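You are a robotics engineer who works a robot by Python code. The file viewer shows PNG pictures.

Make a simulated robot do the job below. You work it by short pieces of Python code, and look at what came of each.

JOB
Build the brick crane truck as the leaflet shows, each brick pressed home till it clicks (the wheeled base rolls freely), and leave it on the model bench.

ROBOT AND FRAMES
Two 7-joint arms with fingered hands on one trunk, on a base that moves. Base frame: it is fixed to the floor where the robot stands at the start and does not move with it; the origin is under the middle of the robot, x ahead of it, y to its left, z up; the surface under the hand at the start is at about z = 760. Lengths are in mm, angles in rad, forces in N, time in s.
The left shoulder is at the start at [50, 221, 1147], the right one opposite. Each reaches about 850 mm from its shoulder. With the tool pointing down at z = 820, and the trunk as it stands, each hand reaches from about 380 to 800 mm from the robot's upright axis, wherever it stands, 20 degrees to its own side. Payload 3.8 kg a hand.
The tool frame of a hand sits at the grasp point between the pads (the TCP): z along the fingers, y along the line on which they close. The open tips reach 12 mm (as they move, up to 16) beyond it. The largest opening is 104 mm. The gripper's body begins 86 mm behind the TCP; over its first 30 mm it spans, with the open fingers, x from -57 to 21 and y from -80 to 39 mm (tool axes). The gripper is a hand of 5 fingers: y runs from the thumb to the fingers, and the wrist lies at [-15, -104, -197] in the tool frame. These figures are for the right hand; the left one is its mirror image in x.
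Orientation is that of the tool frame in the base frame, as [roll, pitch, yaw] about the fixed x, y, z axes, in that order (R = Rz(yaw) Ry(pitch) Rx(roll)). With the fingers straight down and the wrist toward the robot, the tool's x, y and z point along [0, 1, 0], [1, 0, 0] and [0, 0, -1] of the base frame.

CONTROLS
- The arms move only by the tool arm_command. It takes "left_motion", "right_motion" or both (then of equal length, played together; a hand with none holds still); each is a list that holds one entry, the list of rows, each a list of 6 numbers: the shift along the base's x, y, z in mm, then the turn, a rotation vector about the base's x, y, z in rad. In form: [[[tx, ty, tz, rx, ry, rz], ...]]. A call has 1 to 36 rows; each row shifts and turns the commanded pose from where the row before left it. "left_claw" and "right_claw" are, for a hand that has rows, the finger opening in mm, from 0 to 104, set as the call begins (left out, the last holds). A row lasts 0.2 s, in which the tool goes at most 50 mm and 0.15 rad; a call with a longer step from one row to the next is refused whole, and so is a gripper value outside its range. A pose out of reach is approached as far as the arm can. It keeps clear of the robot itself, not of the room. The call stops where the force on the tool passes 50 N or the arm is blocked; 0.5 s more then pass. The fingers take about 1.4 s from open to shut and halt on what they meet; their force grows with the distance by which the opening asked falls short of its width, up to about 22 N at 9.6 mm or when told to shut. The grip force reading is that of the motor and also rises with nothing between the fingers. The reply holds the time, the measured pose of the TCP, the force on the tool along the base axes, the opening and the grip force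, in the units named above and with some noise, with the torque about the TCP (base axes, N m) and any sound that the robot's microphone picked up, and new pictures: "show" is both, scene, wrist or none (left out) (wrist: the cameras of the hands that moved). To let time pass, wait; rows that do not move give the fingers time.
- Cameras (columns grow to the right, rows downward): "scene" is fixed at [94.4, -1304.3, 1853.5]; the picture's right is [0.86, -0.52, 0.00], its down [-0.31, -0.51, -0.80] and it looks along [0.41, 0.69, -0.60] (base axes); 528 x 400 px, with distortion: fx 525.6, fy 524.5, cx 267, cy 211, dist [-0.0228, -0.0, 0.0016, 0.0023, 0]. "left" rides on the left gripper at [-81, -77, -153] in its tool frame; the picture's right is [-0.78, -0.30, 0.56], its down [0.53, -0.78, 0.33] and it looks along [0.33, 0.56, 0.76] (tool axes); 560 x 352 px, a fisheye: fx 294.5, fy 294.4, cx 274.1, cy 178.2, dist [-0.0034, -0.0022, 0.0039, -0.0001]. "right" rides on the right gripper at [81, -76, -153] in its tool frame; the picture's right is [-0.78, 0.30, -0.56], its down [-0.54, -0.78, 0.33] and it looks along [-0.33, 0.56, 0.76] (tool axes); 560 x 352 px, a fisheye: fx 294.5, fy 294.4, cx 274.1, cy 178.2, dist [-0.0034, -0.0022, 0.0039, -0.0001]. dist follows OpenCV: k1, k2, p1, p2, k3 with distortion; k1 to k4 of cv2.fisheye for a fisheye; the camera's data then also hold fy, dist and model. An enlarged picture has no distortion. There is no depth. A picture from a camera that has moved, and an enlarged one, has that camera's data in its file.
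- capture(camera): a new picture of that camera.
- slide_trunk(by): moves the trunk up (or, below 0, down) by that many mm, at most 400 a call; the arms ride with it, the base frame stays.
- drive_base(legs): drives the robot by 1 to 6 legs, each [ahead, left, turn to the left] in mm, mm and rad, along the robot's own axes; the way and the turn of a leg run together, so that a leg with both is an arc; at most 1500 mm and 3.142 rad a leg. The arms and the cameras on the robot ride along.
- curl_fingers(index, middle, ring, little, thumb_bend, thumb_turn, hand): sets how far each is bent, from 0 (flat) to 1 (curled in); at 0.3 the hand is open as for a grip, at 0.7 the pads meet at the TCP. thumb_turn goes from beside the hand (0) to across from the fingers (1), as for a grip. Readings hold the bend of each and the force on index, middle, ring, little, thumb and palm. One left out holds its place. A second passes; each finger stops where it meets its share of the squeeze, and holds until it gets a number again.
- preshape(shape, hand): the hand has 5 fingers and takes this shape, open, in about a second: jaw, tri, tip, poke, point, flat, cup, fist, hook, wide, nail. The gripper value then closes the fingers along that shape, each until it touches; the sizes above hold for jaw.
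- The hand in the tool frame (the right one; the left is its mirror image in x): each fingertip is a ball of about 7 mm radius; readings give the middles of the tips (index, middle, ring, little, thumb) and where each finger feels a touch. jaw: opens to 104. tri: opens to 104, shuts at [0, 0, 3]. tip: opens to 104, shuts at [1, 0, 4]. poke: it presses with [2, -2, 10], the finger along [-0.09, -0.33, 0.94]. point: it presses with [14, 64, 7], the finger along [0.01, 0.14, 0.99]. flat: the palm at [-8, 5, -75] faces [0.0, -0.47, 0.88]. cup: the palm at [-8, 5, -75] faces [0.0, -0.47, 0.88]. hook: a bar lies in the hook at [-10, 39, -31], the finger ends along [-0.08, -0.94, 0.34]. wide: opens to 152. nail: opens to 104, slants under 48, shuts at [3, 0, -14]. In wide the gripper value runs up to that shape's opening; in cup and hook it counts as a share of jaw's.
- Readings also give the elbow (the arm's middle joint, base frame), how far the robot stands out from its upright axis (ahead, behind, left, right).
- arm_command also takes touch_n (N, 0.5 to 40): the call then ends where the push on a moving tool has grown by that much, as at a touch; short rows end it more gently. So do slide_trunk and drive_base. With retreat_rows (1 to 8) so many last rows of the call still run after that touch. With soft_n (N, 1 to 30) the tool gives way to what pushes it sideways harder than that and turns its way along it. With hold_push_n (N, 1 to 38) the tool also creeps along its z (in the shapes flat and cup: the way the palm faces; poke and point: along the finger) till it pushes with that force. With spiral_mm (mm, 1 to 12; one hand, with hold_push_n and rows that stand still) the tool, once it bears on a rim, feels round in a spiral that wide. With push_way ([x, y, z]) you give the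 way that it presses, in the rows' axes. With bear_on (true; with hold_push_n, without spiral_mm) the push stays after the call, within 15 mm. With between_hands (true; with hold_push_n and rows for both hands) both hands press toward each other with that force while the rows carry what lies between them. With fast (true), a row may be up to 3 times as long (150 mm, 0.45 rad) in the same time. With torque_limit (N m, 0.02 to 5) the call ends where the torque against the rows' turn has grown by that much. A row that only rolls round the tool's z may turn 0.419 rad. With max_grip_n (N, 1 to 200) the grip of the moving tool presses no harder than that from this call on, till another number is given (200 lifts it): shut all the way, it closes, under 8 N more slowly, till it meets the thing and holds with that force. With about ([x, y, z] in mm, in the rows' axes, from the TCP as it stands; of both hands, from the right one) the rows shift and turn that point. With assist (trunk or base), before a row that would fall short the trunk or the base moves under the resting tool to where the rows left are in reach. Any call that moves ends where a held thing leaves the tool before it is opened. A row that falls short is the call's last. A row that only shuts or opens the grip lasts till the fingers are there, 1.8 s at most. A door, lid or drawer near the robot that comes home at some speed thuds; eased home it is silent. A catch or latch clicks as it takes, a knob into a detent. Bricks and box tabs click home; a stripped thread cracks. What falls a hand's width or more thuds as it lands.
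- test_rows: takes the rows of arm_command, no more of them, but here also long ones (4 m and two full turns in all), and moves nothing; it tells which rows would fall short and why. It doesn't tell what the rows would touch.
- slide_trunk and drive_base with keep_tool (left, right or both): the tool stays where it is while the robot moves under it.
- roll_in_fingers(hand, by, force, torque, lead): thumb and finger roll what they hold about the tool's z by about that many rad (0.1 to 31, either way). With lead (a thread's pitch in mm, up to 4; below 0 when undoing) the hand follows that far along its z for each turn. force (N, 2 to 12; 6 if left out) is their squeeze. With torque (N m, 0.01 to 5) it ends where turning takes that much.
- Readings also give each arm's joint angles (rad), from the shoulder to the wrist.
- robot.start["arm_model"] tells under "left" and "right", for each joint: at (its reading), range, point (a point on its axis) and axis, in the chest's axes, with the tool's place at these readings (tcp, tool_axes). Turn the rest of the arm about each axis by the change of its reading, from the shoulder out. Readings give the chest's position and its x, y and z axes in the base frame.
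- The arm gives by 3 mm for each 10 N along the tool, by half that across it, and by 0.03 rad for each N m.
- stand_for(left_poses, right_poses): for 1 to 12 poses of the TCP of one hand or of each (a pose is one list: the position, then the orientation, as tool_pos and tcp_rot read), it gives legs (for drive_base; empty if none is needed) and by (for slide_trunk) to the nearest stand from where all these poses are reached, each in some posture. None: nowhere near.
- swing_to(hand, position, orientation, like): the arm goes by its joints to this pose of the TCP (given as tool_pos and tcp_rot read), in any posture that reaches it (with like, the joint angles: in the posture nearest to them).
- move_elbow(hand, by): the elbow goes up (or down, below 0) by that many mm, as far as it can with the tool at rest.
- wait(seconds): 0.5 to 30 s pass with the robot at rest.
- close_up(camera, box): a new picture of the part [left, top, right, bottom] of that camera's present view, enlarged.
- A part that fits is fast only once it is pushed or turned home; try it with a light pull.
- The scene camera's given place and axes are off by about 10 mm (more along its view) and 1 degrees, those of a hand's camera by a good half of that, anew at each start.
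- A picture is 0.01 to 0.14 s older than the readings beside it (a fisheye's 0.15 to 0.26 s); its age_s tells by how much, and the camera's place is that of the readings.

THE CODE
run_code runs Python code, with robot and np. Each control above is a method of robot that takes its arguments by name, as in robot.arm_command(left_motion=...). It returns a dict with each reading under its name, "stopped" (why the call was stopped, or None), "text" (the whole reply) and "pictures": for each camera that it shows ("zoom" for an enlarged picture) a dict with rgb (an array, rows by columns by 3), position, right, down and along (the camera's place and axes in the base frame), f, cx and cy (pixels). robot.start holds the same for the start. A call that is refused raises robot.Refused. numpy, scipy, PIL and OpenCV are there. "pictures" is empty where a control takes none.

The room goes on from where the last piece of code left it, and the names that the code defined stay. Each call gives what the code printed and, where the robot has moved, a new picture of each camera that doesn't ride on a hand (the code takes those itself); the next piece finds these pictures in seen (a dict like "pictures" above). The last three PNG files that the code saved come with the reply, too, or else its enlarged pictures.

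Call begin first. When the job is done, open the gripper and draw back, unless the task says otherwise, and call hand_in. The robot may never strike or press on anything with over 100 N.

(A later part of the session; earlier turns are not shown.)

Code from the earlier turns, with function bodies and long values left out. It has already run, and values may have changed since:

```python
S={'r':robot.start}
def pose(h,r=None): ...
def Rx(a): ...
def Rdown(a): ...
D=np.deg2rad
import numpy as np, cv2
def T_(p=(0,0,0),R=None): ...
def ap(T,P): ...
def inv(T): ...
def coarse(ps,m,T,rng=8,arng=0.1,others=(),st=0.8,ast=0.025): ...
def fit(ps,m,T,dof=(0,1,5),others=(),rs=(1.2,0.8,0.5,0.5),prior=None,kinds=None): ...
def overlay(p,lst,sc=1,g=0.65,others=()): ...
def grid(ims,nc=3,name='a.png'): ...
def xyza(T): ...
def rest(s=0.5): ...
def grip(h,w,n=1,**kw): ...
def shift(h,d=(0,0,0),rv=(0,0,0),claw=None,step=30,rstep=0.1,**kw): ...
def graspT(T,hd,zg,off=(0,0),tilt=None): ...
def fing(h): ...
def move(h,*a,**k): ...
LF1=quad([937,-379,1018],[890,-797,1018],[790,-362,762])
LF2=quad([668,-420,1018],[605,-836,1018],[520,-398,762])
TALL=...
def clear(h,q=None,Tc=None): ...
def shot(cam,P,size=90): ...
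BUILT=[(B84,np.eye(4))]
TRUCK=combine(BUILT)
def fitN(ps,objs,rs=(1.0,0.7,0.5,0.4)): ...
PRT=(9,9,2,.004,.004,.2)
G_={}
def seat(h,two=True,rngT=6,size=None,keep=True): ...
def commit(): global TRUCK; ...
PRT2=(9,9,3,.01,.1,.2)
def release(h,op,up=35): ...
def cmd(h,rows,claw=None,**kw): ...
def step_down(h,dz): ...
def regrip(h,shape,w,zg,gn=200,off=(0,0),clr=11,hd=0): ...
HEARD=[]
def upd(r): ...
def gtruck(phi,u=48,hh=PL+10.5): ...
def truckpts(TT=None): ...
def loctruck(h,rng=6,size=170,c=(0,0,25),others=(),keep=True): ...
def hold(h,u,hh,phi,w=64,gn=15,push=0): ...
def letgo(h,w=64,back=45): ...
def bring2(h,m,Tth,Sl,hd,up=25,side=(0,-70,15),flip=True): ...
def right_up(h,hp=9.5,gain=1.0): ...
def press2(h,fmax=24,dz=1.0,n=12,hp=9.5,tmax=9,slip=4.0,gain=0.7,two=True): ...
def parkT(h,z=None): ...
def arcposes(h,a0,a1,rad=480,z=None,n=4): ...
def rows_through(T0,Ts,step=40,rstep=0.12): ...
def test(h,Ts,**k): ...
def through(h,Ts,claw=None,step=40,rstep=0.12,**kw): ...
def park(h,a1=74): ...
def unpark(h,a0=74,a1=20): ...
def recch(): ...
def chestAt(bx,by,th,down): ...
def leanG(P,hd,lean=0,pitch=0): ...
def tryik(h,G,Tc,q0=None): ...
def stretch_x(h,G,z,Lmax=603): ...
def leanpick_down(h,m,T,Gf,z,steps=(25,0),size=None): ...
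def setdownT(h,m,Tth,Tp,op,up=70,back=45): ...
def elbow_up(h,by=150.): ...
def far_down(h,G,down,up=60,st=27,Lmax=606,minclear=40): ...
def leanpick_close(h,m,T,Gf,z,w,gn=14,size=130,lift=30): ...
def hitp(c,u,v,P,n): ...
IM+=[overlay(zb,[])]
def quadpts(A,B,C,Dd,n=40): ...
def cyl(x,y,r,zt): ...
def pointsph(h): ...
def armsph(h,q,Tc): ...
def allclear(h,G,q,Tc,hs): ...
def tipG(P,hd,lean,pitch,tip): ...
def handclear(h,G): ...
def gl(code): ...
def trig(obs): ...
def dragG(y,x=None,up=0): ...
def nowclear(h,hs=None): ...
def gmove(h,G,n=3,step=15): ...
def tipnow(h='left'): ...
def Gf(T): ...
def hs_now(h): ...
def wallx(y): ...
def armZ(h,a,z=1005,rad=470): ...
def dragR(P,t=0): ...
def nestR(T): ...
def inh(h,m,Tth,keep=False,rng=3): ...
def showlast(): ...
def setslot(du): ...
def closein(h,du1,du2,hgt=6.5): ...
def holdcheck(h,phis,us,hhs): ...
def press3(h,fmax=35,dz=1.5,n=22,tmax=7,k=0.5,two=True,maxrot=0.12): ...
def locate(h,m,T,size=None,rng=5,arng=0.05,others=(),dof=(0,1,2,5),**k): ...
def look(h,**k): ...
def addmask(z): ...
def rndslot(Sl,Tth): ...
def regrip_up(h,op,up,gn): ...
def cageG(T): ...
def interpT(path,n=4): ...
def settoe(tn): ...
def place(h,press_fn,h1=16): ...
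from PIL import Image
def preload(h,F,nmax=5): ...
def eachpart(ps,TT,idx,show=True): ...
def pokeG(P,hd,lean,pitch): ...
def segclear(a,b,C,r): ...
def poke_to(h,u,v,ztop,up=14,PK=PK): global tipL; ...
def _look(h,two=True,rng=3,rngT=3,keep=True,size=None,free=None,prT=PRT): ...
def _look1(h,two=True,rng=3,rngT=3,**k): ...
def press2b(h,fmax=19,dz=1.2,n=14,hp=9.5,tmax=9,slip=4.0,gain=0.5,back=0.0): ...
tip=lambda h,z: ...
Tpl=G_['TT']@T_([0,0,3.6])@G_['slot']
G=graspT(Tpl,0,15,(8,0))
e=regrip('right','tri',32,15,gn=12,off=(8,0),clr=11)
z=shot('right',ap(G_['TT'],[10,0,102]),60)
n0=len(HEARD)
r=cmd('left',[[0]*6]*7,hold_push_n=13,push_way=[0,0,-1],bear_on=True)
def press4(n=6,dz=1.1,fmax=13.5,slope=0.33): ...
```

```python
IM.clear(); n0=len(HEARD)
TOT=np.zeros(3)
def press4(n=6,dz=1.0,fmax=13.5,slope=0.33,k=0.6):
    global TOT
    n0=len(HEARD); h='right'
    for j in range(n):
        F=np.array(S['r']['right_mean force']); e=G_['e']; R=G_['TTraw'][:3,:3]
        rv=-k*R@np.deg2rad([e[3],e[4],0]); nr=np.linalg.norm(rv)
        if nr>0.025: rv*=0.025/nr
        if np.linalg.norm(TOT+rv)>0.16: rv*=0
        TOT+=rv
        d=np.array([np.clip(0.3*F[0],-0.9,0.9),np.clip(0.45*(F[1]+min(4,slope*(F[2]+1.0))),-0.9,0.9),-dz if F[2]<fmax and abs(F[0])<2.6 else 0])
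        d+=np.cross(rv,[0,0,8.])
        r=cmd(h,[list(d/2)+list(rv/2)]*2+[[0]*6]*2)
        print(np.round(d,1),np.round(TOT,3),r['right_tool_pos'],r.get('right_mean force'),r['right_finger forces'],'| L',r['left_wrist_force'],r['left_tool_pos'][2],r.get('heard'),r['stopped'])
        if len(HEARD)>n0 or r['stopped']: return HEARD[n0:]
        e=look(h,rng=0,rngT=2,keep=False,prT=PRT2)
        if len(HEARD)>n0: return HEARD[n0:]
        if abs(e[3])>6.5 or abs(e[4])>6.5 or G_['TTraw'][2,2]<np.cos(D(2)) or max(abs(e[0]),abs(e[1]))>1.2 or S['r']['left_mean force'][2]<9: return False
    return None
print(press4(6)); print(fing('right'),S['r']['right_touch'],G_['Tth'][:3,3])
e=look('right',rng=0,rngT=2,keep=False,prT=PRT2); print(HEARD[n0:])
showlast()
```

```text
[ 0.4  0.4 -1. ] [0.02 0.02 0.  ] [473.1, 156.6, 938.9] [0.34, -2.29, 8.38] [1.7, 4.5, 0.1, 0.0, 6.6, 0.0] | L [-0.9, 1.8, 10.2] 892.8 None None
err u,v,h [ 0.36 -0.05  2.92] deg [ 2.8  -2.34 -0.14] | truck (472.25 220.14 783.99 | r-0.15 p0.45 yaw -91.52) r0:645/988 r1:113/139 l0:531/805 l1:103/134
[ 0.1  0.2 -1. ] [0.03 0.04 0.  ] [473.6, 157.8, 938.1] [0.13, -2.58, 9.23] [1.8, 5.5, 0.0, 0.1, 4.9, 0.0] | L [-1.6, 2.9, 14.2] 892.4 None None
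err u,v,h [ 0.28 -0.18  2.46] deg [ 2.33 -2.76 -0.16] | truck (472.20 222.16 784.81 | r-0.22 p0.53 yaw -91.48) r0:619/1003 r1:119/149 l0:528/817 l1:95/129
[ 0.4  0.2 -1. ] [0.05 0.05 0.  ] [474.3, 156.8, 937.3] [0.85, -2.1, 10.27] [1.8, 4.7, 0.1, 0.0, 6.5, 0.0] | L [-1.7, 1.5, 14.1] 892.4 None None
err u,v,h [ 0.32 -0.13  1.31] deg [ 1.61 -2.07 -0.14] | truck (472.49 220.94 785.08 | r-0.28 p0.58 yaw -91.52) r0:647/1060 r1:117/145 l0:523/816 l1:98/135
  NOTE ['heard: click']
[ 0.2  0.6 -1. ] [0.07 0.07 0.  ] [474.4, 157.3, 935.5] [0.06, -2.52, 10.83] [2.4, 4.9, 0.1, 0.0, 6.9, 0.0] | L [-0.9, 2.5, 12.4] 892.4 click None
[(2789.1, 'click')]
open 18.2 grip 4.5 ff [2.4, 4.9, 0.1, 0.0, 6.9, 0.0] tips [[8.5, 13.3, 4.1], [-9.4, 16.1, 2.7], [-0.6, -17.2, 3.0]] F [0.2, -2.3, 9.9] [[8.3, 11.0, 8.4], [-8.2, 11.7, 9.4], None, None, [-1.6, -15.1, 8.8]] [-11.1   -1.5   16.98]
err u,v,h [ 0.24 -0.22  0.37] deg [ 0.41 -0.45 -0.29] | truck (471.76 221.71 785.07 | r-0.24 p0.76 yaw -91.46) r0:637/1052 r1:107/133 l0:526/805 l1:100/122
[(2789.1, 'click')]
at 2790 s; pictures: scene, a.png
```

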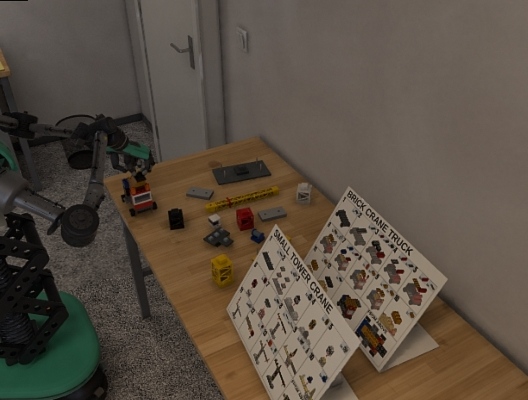

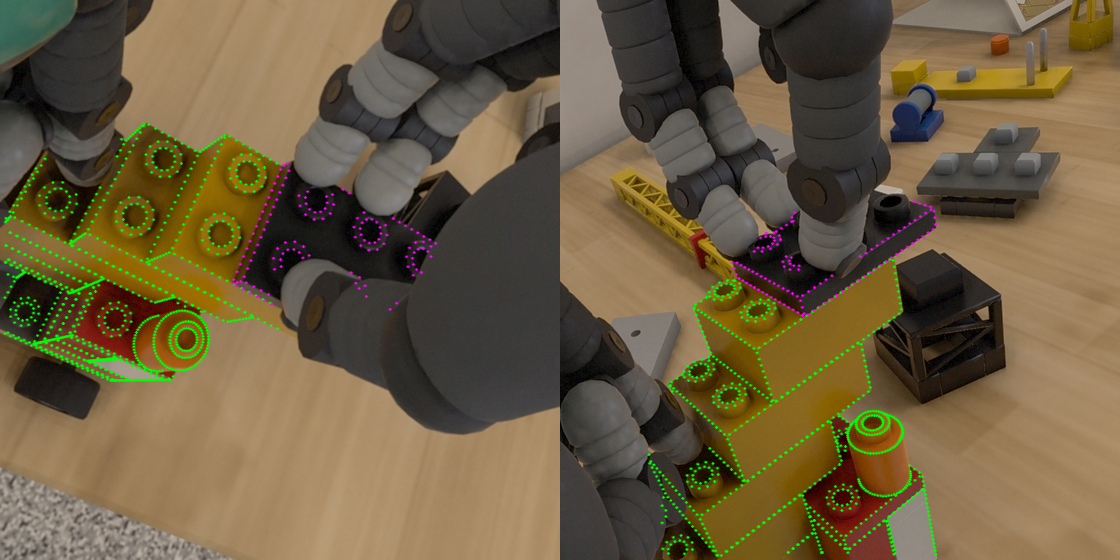

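```python
IM.clear(); n0=len(HEARD)
for k in range(6):
    F=np.array(rest()['right_mean force']); print(F,S['r']['left_mean force'])
    if F[2]<3.6: break
    shift('right',[np.clip(0.25*F[0],-.7,.7),np.clip(0.35*(F[1]+0.25*max(F[2]-3,0)),-0.8,0.8),min(2,(F[2]-2)*0.4)],step=1.2)
grip('right',44); rest(); shift('right',[0,0,36],step=9); rest(); print(HEARD[n0:],S['r']['left_mean force'])
bk=-G_['TT'][:3,0]
cmd('left',[[0,0,1.5,0,0,0]]*5+[list(bk*1.5+[0,0,3])+[0,0,0]]*4); rest(); print(HEARD[n0:],S['r']['left_mean force'])
shift('left',bk*15+[0,0,20],step=10)
e=seat('right'); print(HEARD[n0:])
grid(IM,2)
```

```text
[-0.38 -2.37 10.96] [-1.02, 1.91, 13.33]
[ 1.98 -1.92  8.51] [-1.34, 2.11, 13.41]
[ 2.44 -2.69  5.72] [-2.03, 2.67, 13.78]
[ 1.19 -1.06  3.77] [-2.54, 1.54, 13.47]
[ 1.77 -1.94  1.72] [-2.61, 1.71, 13.59]
[] [-1.07, -0.12, 13.74]
[] [-0.05, -0.35, -0.14]
seat u,v,h [ 0.14 -0.19  0.35] deg [-0.01 -0.07 -0.23] | truck (470.83 222.68 786.01 | r-0.28 p0.50 yaw -91.44) r0:699/1123 r1:192/221 l0:567/795 l1:195/255
[]
at 2803 s; pictures: scene, a.png
```

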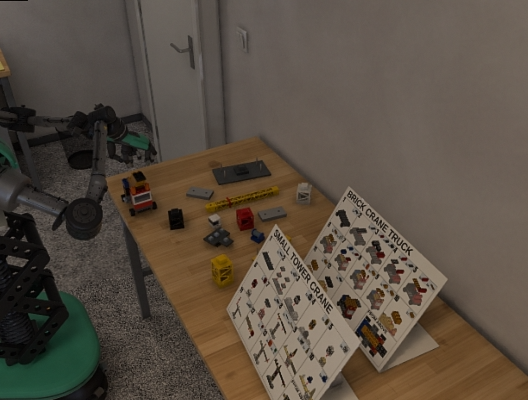

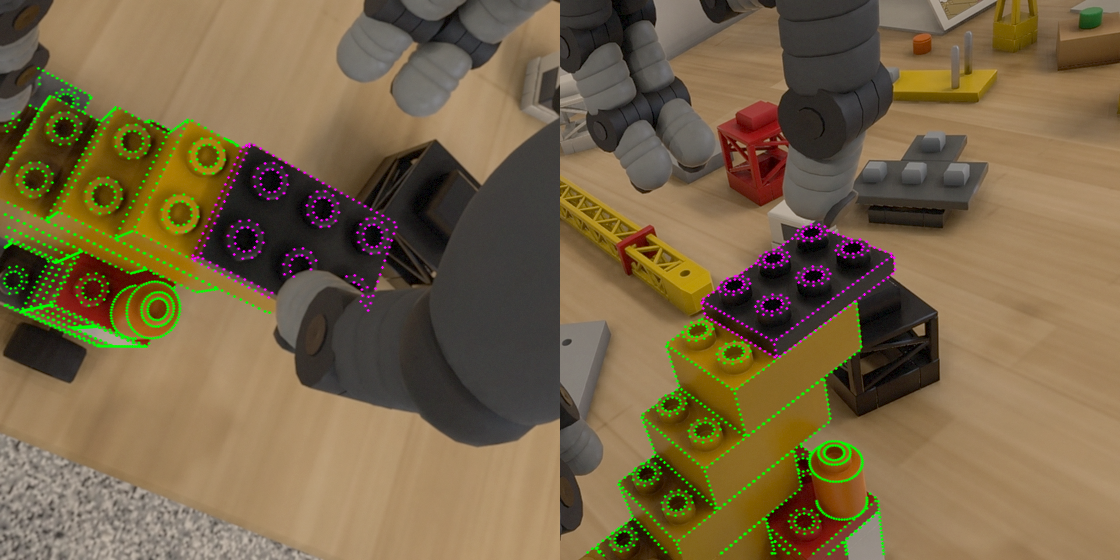

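```python
commit(); print(len(BUILT)); print(HEARD)
TALL[-1]=(472,205,90,935)
IM.clear()
shift('right',[-10,-60,20],step=20); shift('left',[0,40,40],step=20)
move('right',[420,40,975],Rdown(D(35)),quiet=True)
Gv=G_['TT']@gtruck(D(-40),-130,130); move('left',Gv[:3,3],Gv[:3,:3],quiet=True); rest()
c=ap(G_['TT'],[10,0,55])
zl=shot('left',c,210); zr=shot('right',c,210); zs=shot('scene',c,260)
def bright(a,g=0.7): return (255*(a/255.)**g).astype(np.uint8)
Image.fromarray(np.hstack([bright(zl['rgb']),bright(zr['rgb'])])).save('f1.png'); Image.fromarray(bright(zs['rgb'])).save('f2.png')
print(HEARD[-2:])
```

```text
21
[(950.8, 'click'), (1100.9, 'click'), (1185.7, 'click'), (1862.9, 'click'), (1925.6, 'click'), (1982.0, 'click'), (2045.7, 'click'), (2138.6, 'click'), (2209.0, 'click'), (2259.0, 'click'), (2308.0, 'click'), (2413.0, 'click'), (2475.7, 'click'), (2532.7, 'click'), (2593.4, 'pop'), (2594.6, 'click'), (2611.8, 'pop'), (2639.4, 'click'), (2686.9, 'click'), (2789.1, 'click')]
[(2686.9, 'click'), (2789.1, 'click')]
at 2811 s; pictures: scene, f1.png, f2.png
```

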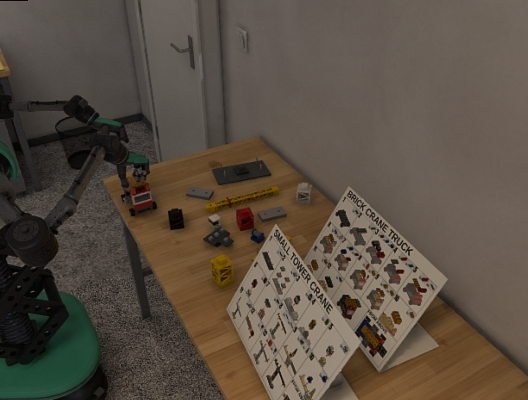

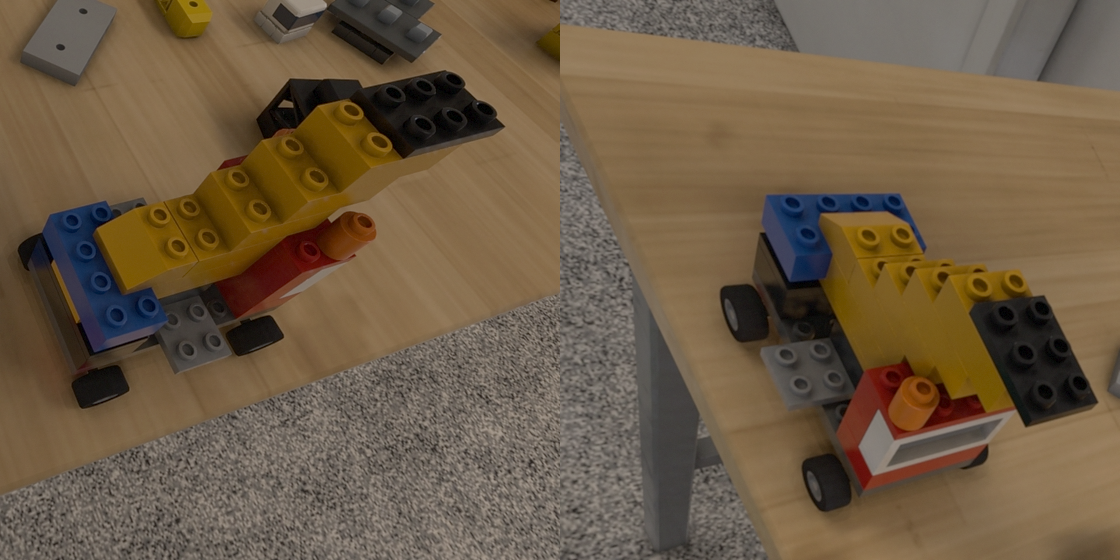

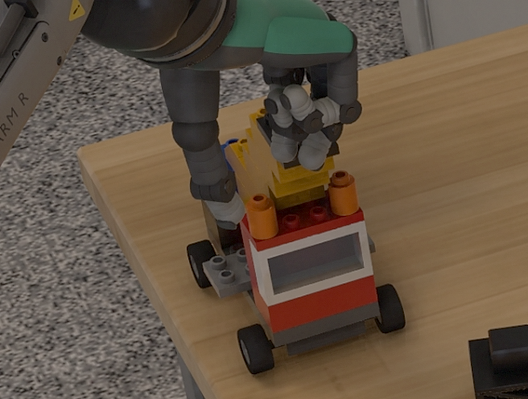

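```python
IM.clear()
T,z=loctruck('left',rng=3,c=(10,0,55),size=210,keep=False)
zr=shot('right',ap(T,[10,0,55]),210)
T2,_=coarse([zr],TRUCK,T,rng=4,arng=0); T2,_=fit([zr],TRUCK,T2,dof=(0,1,2),rs=(1.5,1,0.6),prior=PRT); zr['dp']=T[:3,3]-T2[:3,3]
(T,),q=fitN([z,zr],[(TRUCK,T,(9,9,3,.02,.02,.2))]); print(xyza(T),q)
for k in range(1,21):
    try: eachpart([z,zr],T,(k,))
    except Exception as ex: print(k,'n/a',str(ex)[:40])
Image.fromarray(np.hstack([overlay(z,[(TRUCK,T)]),overlay(zr,[(TRUCK,T)])])).save('g1.png')
print(LF1.mean(0),LF2.mean(0))
move('right',[430,-60,1010],Rdown(D(-50))@Rx(-D(35)),quiet=True); rest(); print(clear('right'))
r=robot.capture(camera='right'); Image.fromarray(r['pictures']['right']['rgb']).save('g2.png')
```

```text
truck (471.85 222.11 787.12 | r0.00 p0.00 yaw -91.40) 1822 2681
(471.70 222.23 787.01 | r-0.16 p0.15 yaw -91.43) l0:1831/2680 r0:1587/2461
1 [0.   0.   6.35] d [ 0.05 -0.01 -0.3 ] deg [ 0.12 -0.01 -0.03] 303 381
2 [-47.86   0.     6.35] d [ 0.21  0.11 -0.24] deg [-0.36 -1.69 -0.23] 86 117
3 [47.86  0.    6.35] d [ 0.01  0.16 -0.21] deg [ 0.56 -0.06 -0.18] 128 157
4 [ 0.   0.  12.7] d [-0.47  0.13 -0.76] deg [-0.06 -1.5  -0.78] 49 62
5 [-47.86   0.    25.4 ] d [-0.63  0.06  0.19] deg [0.42 2.14 0.05] 109 154
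6 [39.88  0.   25.4 ] d [-0.8   0.24 -0.49] deg [1.1  0.73 1.1 ] 45 70
7 [-15.95   0.    31.75] d [-0.05  0.13 -0.37] deg [1.1  0.83 0.21] 72 121
8 [39.88  0.   44.46] d [-0.26  0.06 -1.3 ] deg [0.32 0.18 0.25] 52 87
9 [55.83  0.   25.4 ] d [ 0.04 -0.04  0.68] deg [-0.18 -0.69 -0.27] 111 139
10 [ 0.    0.   38.11] d [ 0.01  0.08 -0.87] deg [0.78 0.64 0.34] 49 104
11 [-47.86   0.    38.11] d [ 0.13 -0.04 -0.1 ] deg [ 0.02 -0.2  -0.11] 470 543
12 [47.86  0.   63.51] d [-0.47  0.01 -0.08] deg [-0.25 -0.27  0.52] 163 243
13 [55.83 23.93 69.86] d [-0.04  0.27 -0.08] deg [-0.   -0.27 -0.  ] 23 36
14 [ 55.83 -23.93  69.86] d [-0.41  0.17  0.14] deg [ 0.19  0.22 -0.02] 204 297
15 [ 7.98  0.   57.16] d [-0.3  -0.05 -0.75] deg [-0.16  0.88 -0.12] 130 233
16 [-31.9    0.    57.16] d [-0.56  0.14  0.3 ] deg [0.51 1.8  0.74] 251 327
17 [23.93  0.   76.21] d [-0.24  0.04 -0.22] deg [0.19 0.44 0.01] 182 270
18 [39.88  0.   95.26] d [-0.06 -0.04 -0.03] deg [-0.33  0.34 -0.08] 185 278
19 [ 55.83   0.   114.32] d [ 0.21 -0.11  0.25] deg [-0.37 -0.33 -0.04] 239 302
20 [ 71.78   0.   133.37] d [ 0.05 -0.09  0.05] deg [-0.26  0.49 -0.07] 394 526
[ 840.  -579.5  890. ] [ 562.5 -617.   890. ]
Traceback (most recent call last):
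  File "code288", line 11, in <module>
    move('right',[430,-60,1010],Rdown(D(-50))@Rx(-D(35)),quiet=True); rest(); print(clear('right'))
    ~~~~^^^^^^^^^^^^^^^^^^^^^^^^^^^^^^^^^^^^^^^^^^^^^^^^^^^^^^^^^^^^
  File "code38", line 4, in move
    rest(); return _move0(h,*a,**k)
                   ~~~~~~^^^^^^^^^^
  File "code8", line 24, in move
    if 'would fall short' in t: raise Halt(t)
                                ^^^^^^^^^^^^^
Halt: right hand would fall short: row 7, 8, 9, 10, 11, 12, 13 (row 7: joint 4 at its end (1 is at the shoulder); short by 7.0 mm and 0.122 rad; another posture of the arm reaches the last pose; with assist the robot looks for a place from which the rows are in reach)
right fingertips at the last pose, as now bent (base frame): [[451.0, -74.0, 1023.0], [438.0, -85.0, 1023.0], [384.0, -46.0, 1051.0], [373.0, -50.0, 1055.0], [413.0, -42.0, 990.0]]
at 2812 s; pictures: scene, g1.png
```

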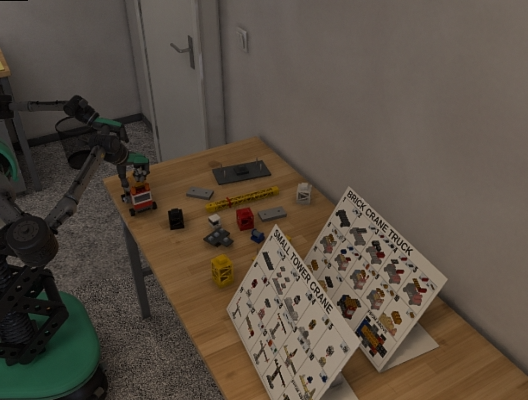

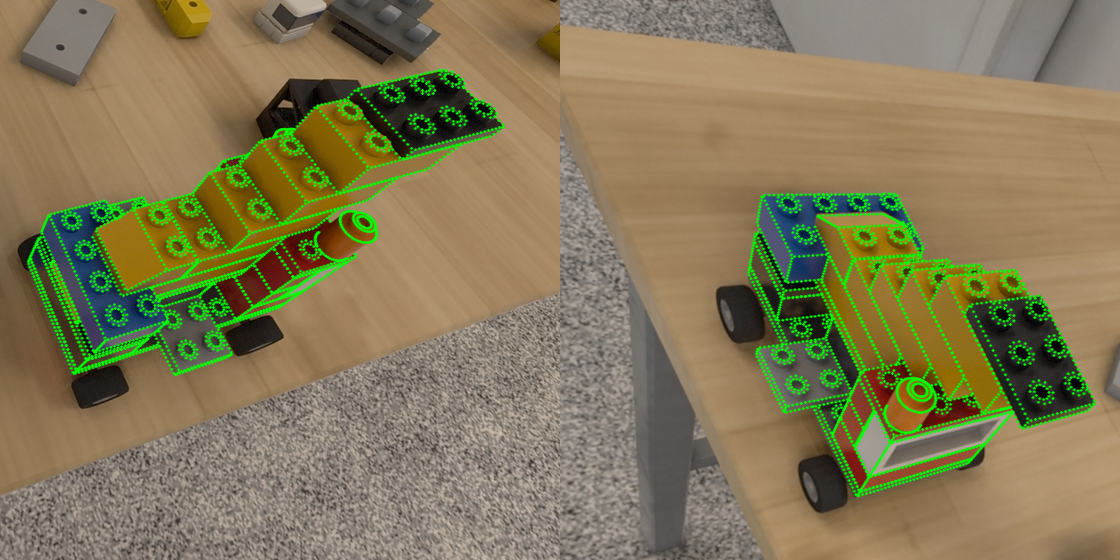

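```python
r=robot.capture(camera='left'); Image.fromarray(r['pictures']['left']['rgb']).save('h0.png')
r=robot.close_up(camera='scene',box=[335,285,410,365]); Image.fromarray(r['pictures']['zoom']['rgb']).resize((1056,800),Image.LANCZOS).save('h1.png')
z=shot('left',[800,-430,830],330); Image.fromarray(bright(z['rgb'])).resize((1000,1000),Image.LANCZOS).save('h2.png')
```

```text
at 2812 s; pictures: h0.png, h1.png, h2.png
```

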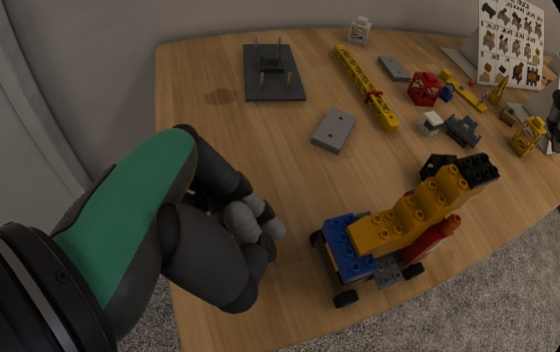

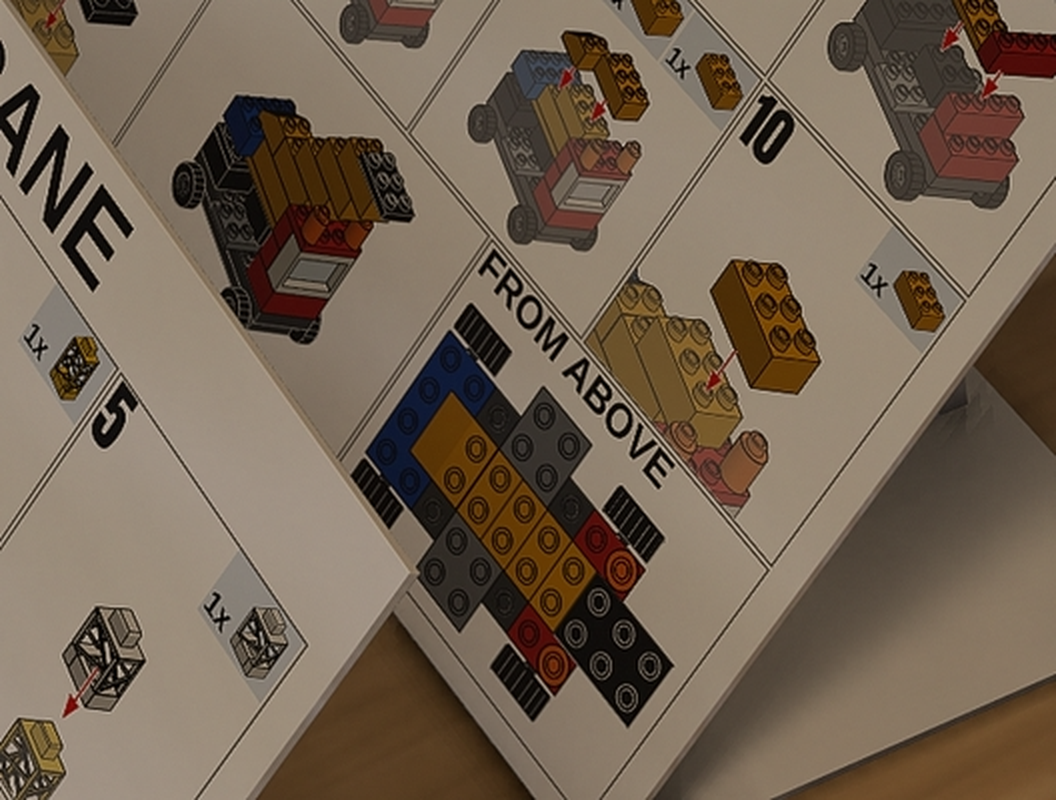

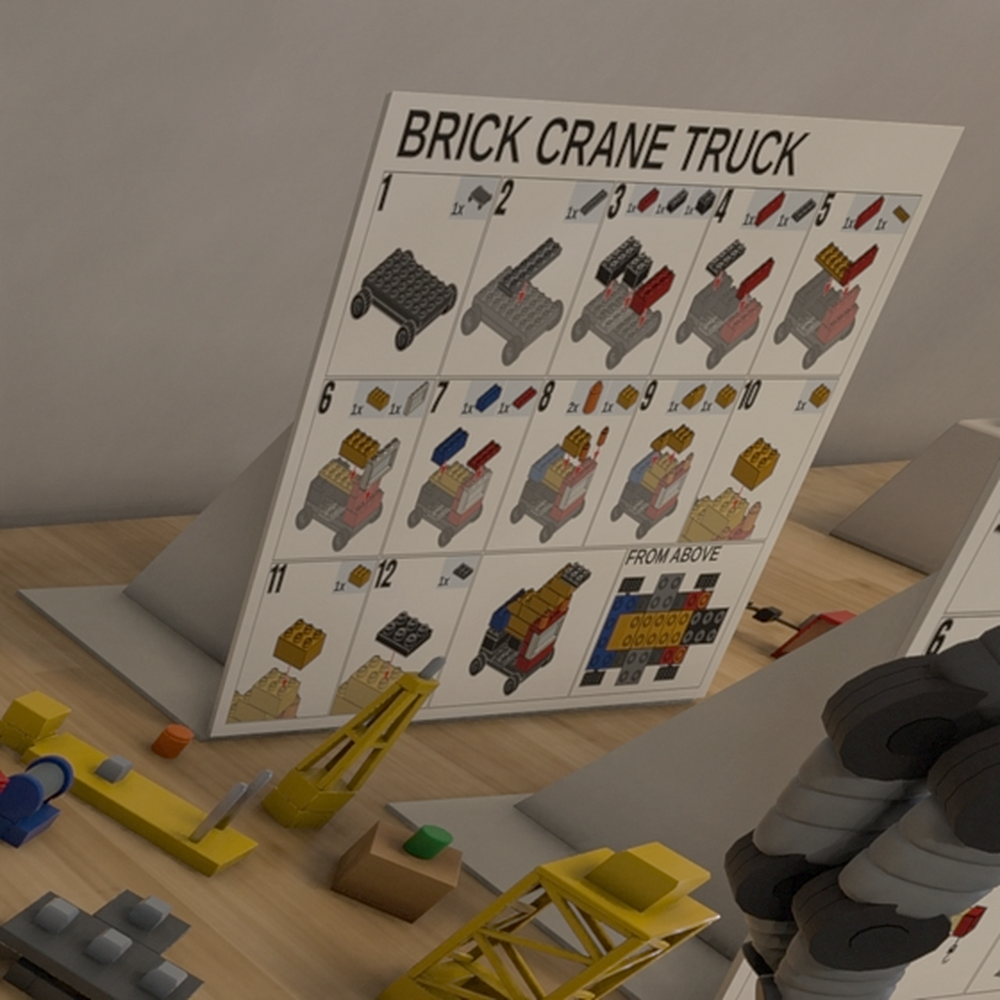

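```python
n0=len(HEARD)
shift('left',[-30,50,50],step=20); shift('right',[-10,-50,25],step=20)
for h in ('left','right'):
    upd(robot.preshape(shape='jaw',hand=h)); grip(h,90)
r=upd(robot.drive_base(legs=[[-130.,0.,0.]])); print(r['stopped'],r['robot x, y, heading'])
rest(1); a=shot('scene',[472,215,830],240)['rgb']; rest(6); b=shot('scene',[472,215,830],240)['rgb']
Image.fromarray(np.hstack([bright(a),bright(b)])).save('z1.png')
print(HEARD[n0:],pose('left')[0],pose('right')[0],S['r']['left_opening'],S['r']['right_opening'],S['r']['left_mean force'],S['r']['right_mean force'])
z=shot('scene',[640,-60,790],760); Image.fromarray(bright(z['rgb'])).save('z2.png')
```

```text
None [-156.0, 272.9, 0.008]
[] [317.7 403.8 967.3] [278.4 -10.1 999.8] 90.8 91.4 [0.03, 0.08, 0.04] [0.04, -0.04, -0.04]
at 2827 s; pictures: scene, z1.png, z2.png
```

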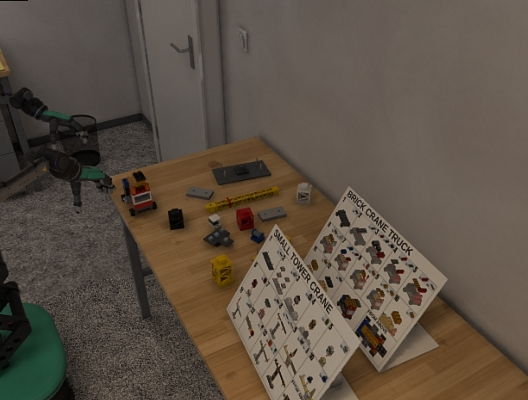

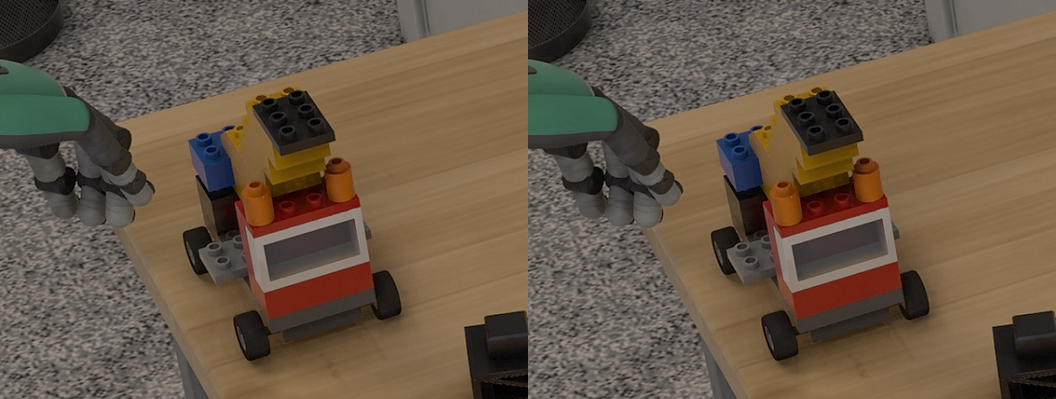

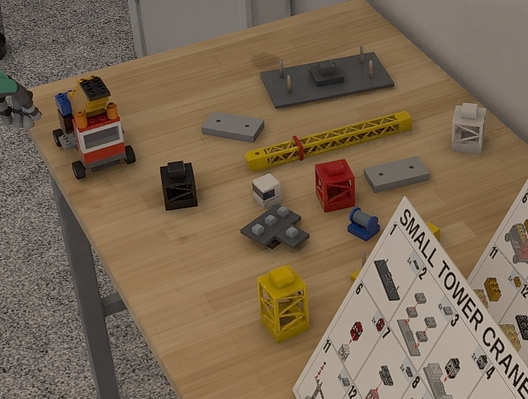

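Request:
hand_in()

```text
Handed in.
```

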